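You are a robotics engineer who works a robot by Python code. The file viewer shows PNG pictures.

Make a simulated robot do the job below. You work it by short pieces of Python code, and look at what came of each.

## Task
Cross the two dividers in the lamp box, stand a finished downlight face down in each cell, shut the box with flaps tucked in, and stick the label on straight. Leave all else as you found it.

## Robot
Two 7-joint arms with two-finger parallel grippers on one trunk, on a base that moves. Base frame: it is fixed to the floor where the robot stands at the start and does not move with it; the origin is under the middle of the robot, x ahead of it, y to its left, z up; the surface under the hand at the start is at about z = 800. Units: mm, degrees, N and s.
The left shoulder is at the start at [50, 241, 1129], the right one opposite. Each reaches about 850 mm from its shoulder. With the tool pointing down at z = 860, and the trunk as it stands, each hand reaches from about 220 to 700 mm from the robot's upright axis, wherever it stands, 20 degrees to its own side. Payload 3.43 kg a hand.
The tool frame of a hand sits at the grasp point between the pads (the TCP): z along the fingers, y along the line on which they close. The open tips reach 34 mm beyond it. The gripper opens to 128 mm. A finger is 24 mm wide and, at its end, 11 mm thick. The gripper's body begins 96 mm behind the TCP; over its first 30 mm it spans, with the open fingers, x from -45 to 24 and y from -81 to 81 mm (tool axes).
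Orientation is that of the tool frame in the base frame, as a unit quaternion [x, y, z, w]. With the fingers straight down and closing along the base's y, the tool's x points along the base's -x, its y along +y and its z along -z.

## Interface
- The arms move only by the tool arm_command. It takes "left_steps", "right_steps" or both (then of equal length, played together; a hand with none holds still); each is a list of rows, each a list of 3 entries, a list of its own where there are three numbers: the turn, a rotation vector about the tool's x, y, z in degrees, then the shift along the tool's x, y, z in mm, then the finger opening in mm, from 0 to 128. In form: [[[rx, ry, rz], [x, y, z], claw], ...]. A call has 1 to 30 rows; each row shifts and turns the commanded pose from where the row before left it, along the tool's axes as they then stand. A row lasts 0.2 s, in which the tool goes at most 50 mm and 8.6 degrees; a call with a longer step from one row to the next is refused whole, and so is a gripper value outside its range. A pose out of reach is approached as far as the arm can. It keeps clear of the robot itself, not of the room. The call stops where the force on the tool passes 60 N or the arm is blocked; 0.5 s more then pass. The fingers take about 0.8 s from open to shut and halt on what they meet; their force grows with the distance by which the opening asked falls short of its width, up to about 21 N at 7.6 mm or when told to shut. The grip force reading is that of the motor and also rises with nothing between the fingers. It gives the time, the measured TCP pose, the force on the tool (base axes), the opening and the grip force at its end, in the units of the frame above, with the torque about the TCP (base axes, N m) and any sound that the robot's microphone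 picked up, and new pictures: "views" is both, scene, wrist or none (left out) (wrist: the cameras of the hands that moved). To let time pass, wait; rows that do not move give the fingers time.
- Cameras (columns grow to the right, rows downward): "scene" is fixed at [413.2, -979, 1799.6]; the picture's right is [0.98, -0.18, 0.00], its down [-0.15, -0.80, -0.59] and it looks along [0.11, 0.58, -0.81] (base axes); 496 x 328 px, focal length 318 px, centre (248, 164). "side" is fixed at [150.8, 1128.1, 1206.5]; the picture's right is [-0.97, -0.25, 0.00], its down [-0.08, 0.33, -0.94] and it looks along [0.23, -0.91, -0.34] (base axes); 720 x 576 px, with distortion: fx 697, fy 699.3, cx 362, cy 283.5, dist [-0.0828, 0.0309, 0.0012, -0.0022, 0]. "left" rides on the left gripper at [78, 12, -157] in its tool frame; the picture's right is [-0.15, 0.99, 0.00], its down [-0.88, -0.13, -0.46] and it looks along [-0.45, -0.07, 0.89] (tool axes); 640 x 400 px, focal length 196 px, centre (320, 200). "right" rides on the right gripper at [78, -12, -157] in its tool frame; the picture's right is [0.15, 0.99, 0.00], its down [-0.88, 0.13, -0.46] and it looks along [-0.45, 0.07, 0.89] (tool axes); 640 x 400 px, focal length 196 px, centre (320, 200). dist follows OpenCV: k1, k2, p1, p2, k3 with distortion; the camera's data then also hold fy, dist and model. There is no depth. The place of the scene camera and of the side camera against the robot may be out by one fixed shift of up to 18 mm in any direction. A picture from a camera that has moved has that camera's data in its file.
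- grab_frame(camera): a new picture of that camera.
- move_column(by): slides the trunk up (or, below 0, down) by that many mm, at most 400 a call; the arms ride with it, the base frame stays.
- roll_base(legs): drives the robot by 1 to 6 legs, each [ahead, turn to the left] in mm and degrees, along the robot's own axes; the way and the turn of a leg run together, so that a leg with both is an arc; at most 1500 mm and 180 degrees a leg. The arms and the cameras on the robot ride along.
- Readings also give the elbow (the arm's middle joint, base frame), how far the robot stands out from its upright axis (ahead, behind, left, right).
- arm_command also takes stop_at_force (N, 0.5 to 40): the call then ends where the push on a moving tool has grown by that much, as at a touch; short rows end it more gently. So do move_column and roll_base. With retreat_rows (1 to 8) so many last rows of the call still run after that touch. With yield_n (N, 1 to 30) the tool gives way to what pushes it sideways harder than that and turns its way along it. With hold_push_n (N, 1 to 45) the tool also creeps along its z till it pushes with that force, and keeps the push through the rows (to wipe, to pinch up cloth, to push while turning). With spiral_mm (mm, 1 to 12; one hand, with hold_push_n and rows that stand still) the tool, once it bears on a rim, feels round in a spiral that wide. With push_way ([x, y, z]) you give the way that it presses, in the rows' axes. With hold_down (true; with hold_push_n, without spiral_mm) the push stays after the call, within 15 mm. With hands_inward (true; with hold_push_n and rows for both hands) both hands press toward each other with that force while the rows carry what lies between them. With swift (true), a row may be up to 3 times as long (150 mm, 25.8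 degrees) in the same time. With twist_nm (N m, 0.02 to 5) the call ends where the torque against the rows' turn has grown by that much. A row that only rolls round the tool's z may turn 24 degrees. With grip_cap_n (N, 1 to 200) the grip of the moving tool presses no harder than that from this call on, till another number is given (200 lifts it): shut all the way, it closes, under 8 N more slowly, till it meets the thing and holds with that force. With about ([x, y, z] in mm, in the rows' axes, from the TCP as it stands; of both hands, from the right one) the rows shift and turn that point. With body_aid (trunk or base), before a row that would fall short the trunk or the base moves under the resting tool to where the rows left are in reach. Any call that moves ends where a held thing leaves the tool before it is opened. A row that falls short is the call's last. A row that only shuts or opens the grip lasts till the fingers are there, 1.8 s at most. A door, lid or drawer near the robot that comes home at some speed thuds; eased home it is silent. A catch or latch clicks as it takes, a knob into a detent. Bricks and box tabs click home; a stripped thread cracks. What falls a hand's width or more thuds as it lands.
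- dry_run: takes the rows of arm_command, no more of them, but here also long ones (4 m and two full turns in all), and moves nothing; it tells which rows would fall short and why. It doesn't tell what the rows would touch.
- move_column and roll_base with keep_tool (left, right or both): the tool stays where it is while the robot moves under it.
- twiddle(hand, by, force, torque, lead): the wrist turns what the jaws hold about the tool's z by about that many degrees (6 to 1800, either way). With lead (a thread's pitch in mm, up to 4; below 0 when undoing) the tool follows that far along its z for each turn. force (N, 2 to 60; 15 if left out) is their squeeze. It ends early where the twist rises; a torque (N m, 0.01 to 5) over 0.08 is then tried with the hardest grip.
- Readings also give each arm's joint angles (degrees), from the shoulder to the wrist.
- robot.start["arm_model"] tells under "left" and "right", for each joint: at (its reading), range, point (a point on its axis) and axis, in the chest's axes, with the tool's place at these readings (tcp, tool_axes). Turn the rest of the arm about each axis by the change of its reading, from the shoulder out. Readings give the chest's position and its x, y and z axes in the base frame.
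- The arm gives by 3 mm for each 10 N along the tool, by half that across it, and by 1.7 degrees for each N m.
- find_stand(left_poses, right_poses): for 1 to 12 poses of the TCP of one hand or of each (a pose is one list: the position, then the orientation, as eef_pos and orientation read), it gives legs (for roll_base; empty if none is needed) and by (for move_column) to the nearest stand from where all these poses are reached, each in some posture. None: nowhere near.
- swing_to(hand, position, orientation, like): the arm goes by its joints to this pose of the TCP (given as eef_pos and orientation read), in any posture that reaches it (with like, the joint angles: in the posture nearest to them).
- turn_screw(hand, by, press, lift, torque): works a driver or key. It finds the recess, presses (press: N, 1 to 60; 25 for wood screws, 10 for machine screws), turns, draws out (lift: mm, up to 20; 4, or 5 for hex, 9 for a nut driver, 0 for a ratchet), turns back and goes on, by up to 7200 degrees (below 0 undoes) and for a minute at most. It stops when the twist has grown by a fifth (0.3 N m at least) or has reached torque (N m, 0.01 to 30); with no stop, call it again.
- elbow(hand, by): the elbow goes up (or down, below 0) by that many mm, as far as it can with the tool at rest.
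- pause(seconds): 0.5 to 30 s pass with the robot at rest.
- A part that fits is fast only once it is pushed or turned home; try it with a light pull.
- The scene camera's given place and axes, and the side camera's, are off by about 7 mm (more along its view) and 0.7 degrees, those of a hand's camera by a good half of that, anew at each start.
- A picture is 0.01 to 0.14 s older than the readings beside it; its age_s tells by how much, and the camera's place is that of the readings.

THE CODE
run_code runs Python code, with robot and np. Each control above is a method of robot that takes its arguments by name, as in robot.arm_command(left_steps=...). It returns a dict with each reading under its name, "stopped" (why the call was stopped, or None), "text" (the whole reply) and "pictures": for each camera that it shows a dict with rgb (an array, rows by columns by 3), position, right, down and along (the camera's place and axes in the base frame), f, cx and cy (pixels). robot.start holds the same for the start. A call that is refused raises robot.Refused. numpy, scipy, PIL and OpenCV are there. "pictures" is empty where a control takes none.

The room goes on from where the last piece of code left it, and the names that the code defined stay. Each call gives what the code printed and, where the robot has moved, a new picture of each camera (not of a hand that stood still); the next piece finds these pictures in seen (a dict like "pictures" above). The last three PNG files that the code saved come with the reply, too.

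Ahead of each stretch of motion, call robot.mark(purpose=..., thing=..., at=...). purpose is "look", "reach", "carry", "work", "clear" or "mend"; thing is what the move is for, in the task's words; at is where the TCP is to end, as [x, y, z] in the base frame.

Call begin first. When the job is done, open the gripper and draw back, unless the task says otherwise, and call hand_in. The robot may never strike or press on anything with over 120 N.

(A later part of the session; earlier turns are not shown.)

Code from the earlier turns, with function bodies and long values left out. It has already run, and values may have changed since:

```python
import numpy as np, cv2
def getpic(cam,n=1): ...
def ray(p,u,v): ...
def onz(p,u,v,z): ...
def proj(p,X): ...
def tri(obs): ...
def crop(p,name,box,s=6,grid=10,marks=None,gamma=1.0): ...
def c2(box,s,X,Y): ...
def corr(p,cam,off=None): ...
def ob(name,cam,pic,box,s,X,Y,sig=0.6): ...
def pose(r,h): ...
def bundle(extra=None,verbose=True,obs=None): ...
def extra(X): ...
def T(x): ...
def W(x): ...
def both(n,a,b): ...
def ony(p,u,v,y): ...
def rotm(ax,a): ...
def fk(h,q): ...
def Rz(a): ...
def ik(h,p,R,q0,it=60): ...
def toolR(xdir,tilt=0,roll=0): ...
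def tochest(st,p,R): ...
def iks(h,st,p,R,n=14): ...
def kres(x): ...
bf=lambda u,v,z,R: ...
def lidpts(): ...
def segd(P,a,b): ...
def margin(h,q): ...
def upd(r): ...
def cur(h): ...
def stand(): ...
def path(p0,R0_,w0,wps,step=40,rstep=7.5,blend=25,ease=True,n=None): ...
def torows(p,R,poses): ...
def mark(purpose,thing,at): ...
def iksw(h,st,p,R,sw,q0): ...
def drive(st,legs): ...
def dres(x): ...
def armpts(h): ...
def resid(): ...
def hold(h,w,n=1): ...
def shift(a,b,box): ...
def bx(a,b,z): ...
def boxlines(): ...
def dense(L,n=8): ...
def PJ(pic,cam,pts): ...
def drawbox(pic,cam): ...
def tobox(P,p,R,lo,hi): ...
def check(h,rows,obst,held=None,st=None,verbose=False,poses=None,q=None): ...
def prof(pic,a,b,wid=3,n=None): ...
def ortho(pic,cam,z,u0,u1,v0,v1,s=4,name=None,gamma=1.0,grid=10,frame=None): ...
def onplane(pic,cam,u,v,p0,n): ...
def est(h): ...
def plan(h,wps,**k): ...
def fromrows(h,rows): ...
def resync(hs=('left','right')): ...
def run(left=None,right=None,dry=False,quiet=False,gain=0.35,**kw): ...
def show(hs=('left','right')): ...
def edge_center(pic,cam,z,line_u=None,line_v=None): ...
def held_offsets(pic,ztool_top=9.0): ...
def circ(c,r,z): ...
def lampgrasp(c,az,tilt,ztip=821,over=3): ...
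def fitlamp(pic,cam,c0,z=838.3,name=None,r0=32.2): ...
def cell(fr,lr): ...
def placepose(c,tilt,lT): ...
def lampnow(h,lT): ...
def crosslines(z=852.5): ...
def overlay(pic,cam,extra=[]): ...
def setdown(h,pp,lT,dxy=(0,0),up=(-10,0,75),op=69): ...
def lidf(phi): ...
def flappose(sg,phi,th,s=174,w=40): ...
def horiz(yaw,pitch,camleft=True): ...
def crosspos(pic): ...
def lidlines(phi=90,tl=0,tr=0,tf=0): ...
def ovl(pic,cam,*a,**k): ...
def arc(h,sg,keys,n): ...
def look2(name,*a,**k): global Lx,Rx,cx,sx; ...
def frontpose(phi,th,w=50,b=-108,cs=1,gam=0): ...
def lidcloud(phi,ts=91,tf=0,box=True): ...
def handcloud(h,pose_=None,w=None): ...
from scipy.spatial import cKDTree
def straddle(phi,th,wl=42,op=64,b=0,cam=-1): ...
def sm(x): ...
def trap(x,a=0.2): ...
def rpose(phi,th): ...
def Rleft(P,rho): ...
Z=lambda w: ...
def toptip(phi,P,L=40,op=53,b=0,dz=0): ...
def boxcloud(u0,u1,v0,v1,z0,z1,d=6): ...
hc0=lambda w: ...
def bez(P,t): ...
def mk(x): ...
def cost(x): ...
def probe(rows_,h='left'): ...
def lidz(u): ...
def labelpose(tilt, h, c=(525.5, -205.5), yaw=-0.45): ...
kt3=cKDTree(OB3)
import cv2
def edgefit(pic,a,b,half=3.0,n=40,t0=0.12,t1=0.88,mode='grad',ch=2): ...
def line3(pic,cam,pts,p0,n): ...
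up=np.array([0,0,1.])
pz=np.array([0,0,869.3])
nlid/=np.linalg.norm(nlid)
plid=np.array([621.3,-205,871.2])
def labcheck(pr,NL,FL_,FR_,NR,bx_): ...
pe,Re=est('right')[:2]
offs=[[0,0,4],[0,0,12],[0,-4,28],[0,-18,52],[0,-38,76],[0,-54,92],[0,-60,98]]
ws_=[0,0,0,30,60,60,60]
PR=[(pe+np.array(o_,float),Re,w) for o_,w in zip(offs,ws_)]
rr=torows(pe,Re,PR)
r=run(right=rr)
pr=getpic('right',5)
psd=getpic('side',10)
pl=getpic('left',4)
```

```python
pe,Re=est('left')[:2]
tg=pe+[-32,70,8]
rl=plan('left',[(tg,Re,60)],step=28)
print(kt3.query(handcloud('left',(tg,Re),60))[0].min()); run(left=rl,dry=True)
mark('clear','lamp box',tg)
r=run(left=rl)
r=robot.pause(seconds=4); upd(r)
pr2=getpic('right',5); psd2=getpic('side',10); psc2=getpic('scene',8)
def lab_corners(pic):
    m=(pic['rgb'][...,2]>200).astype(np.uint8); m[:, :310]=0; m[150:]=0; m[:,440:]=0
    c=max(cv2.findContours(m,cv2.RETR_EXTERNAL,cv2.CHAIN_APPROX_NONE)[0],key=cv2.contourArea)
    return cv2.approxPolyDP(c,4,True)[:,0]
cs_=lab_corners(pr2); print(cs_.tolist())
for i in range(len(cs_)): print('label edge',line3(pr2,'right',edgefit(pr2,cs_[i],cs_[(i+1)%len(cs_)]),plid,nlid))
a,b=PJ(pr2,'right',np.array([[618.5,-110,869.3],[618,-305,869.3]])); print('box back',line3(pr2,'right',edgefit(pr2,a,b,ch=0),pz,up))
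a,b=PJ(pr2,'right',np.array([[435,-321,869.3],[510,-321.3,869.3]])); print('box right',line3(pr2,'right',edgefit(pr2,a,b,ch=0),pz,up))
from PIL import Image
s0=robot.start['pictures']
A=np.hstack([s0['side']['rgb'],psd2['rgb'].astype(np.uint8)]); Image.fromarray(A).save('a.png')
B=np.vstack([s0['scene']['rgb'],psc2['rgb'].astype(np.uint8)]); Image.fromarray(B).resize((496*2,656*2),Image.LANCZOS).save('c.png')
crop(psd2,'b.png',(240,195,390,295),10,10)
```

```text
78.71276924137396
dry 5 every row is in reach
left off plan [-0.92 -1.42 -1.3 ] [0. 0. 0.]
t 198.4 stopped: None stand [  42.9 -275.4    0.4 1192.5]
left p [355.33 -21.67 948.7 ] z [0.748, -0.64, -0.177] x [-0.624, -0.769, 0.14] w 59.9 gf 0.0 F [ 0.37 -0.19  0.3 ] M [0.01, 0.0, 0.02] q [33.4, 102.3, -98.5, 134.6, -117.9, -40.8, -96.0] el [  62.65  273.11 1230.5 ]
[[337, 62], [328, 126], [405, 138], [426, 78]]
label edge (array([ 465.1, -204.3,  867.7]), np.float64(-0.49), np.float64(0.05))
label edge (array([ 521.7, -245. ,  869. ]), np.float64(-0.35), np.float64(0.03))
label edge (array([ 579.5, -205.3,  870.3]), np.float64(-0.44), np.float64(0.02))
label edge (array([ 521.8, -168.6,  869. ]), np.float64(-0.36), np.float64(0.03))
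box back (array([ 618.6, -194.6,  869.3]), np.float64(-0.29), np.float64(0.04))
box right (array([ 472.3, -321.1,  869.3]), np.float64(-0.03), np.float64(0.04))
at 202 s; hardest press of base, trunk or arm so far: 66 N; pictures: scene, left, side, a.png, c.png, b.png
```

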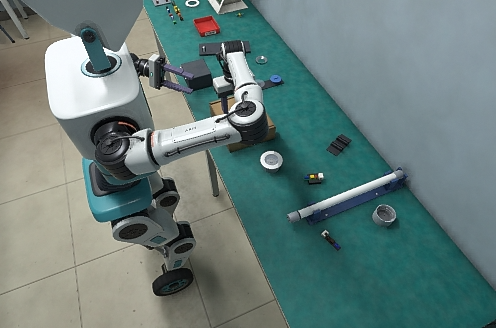

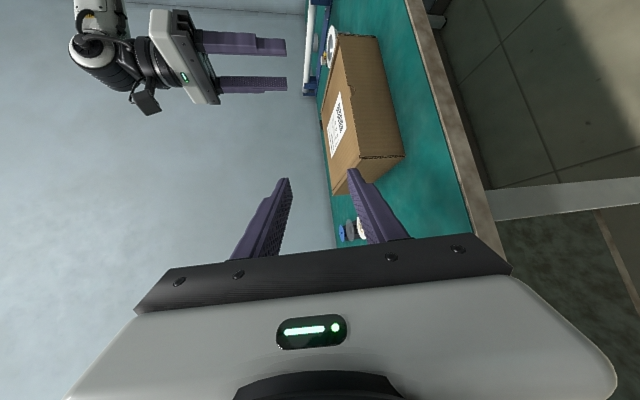

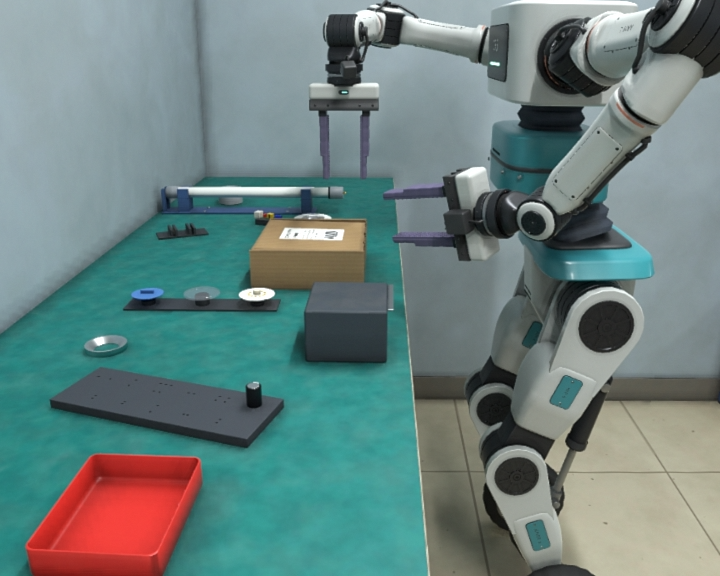

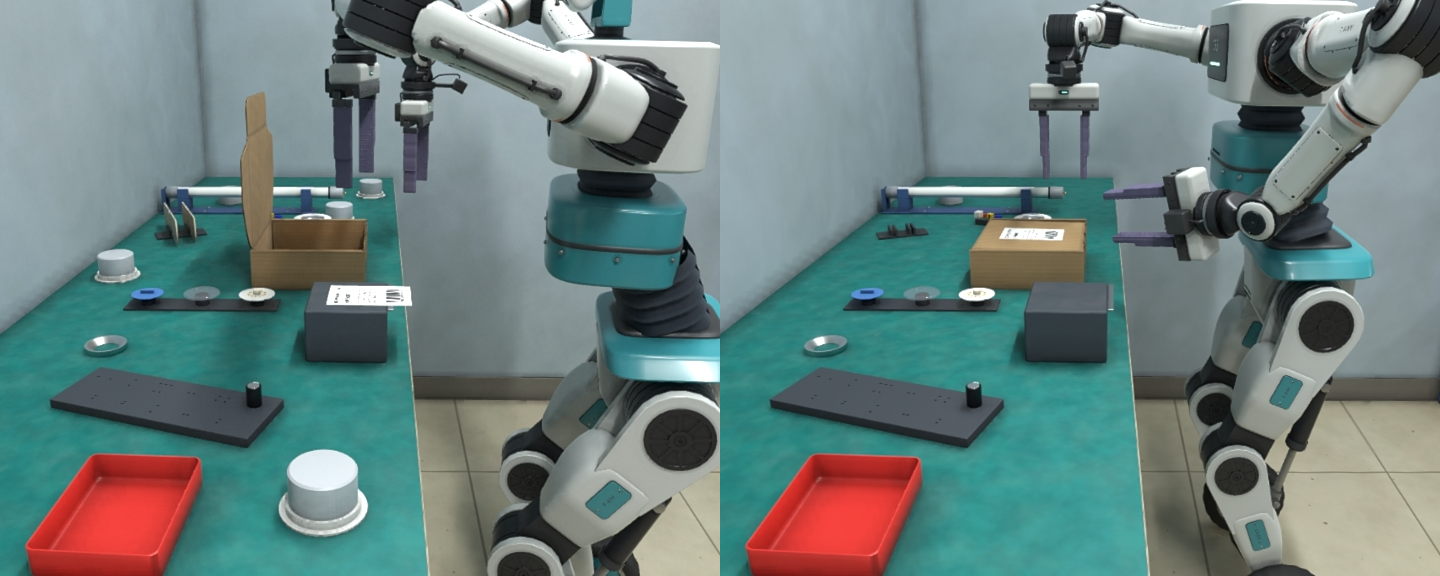

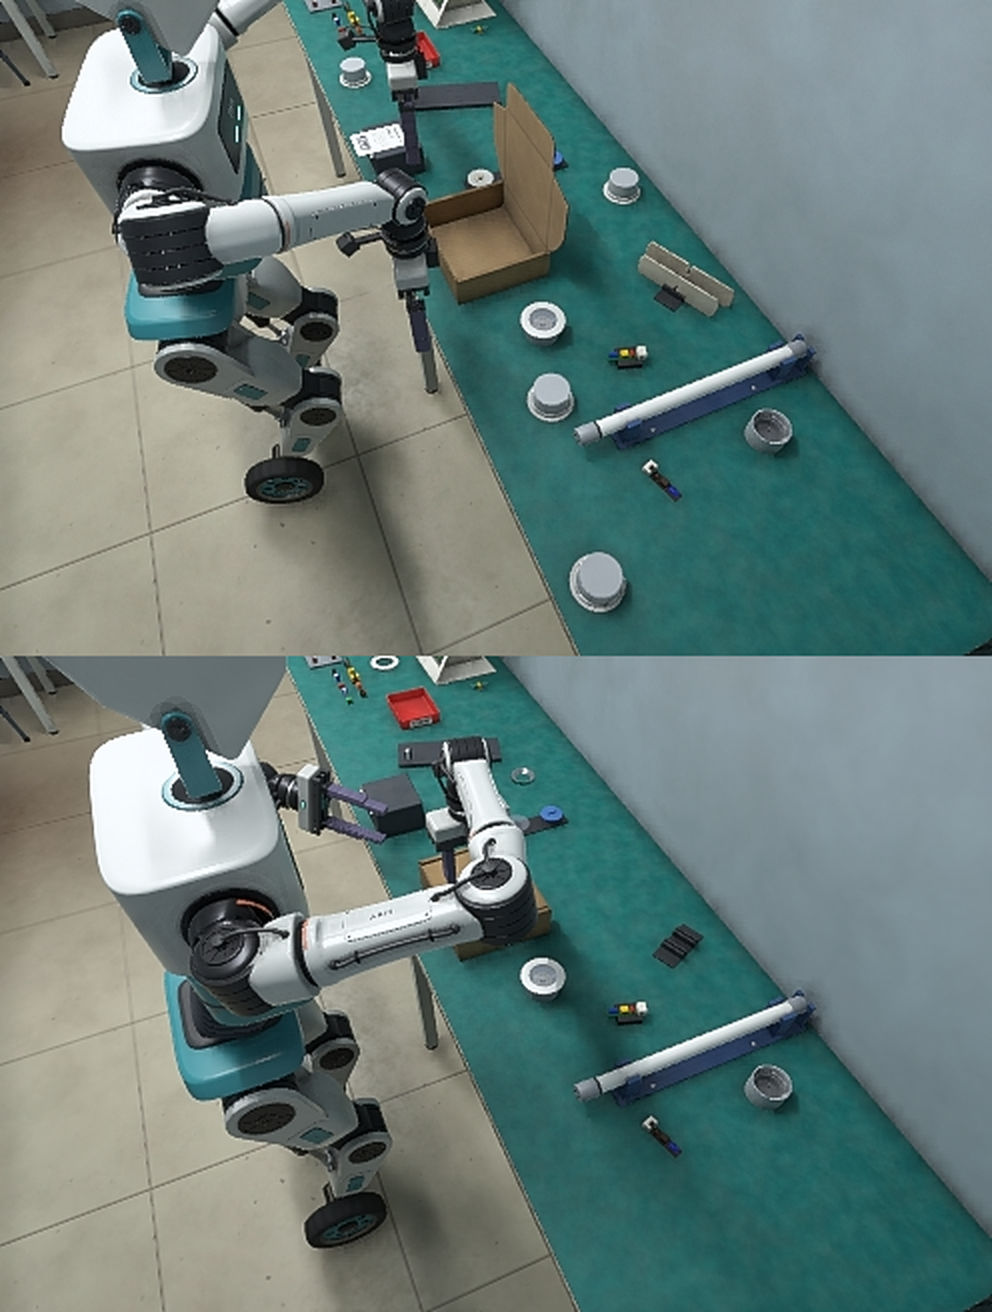

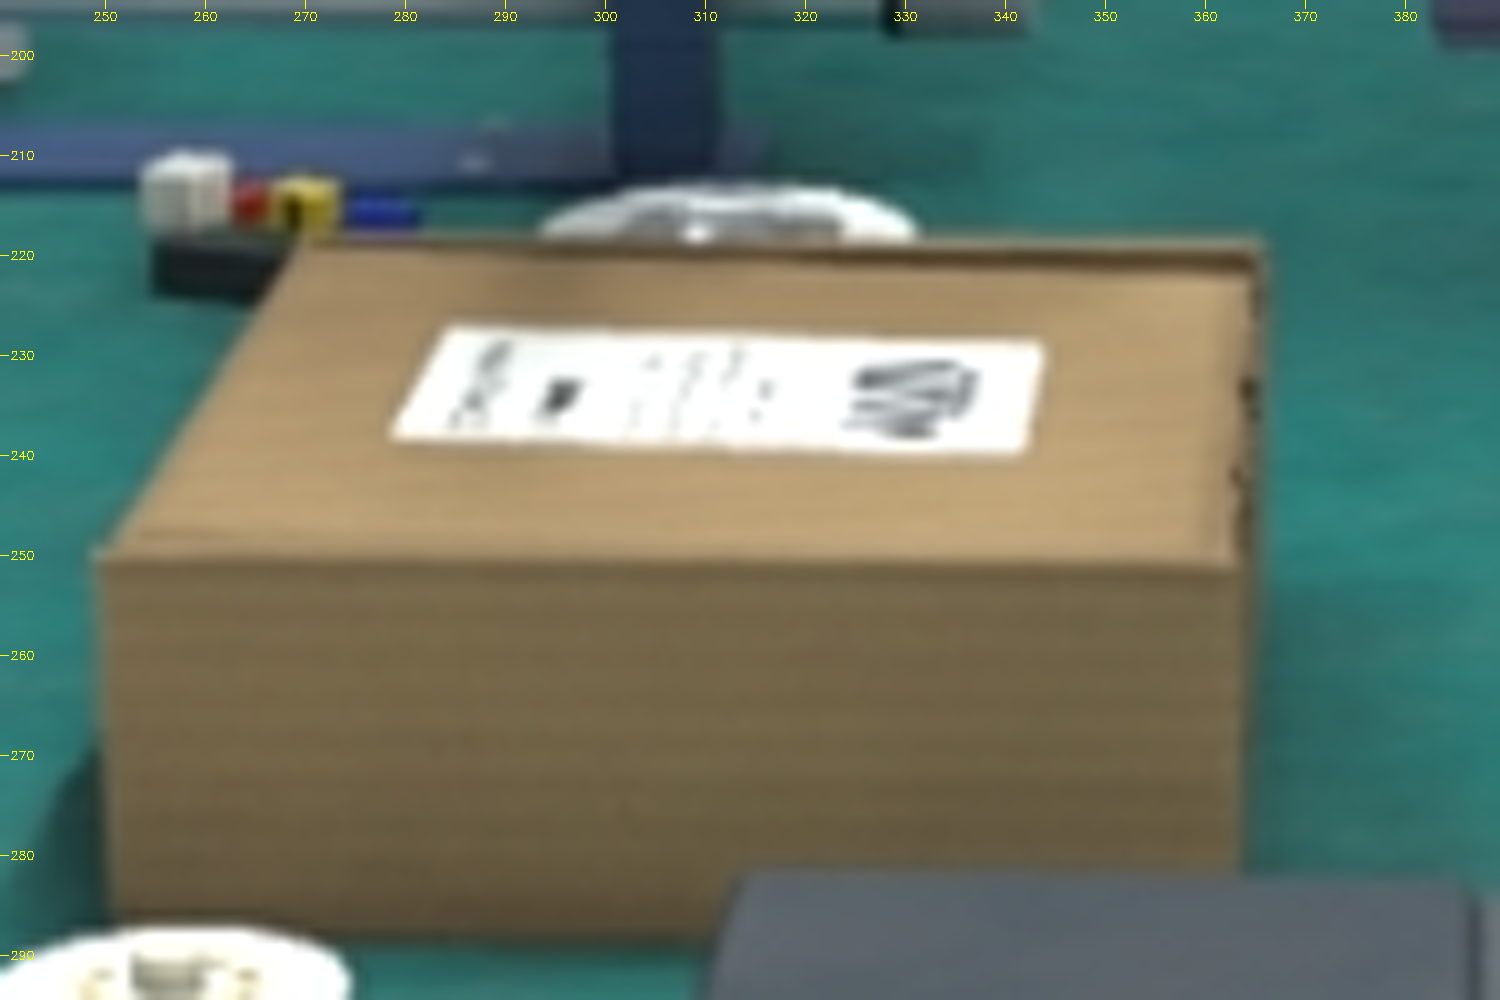

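Request:
hand_in()

```text
Handed in.
```

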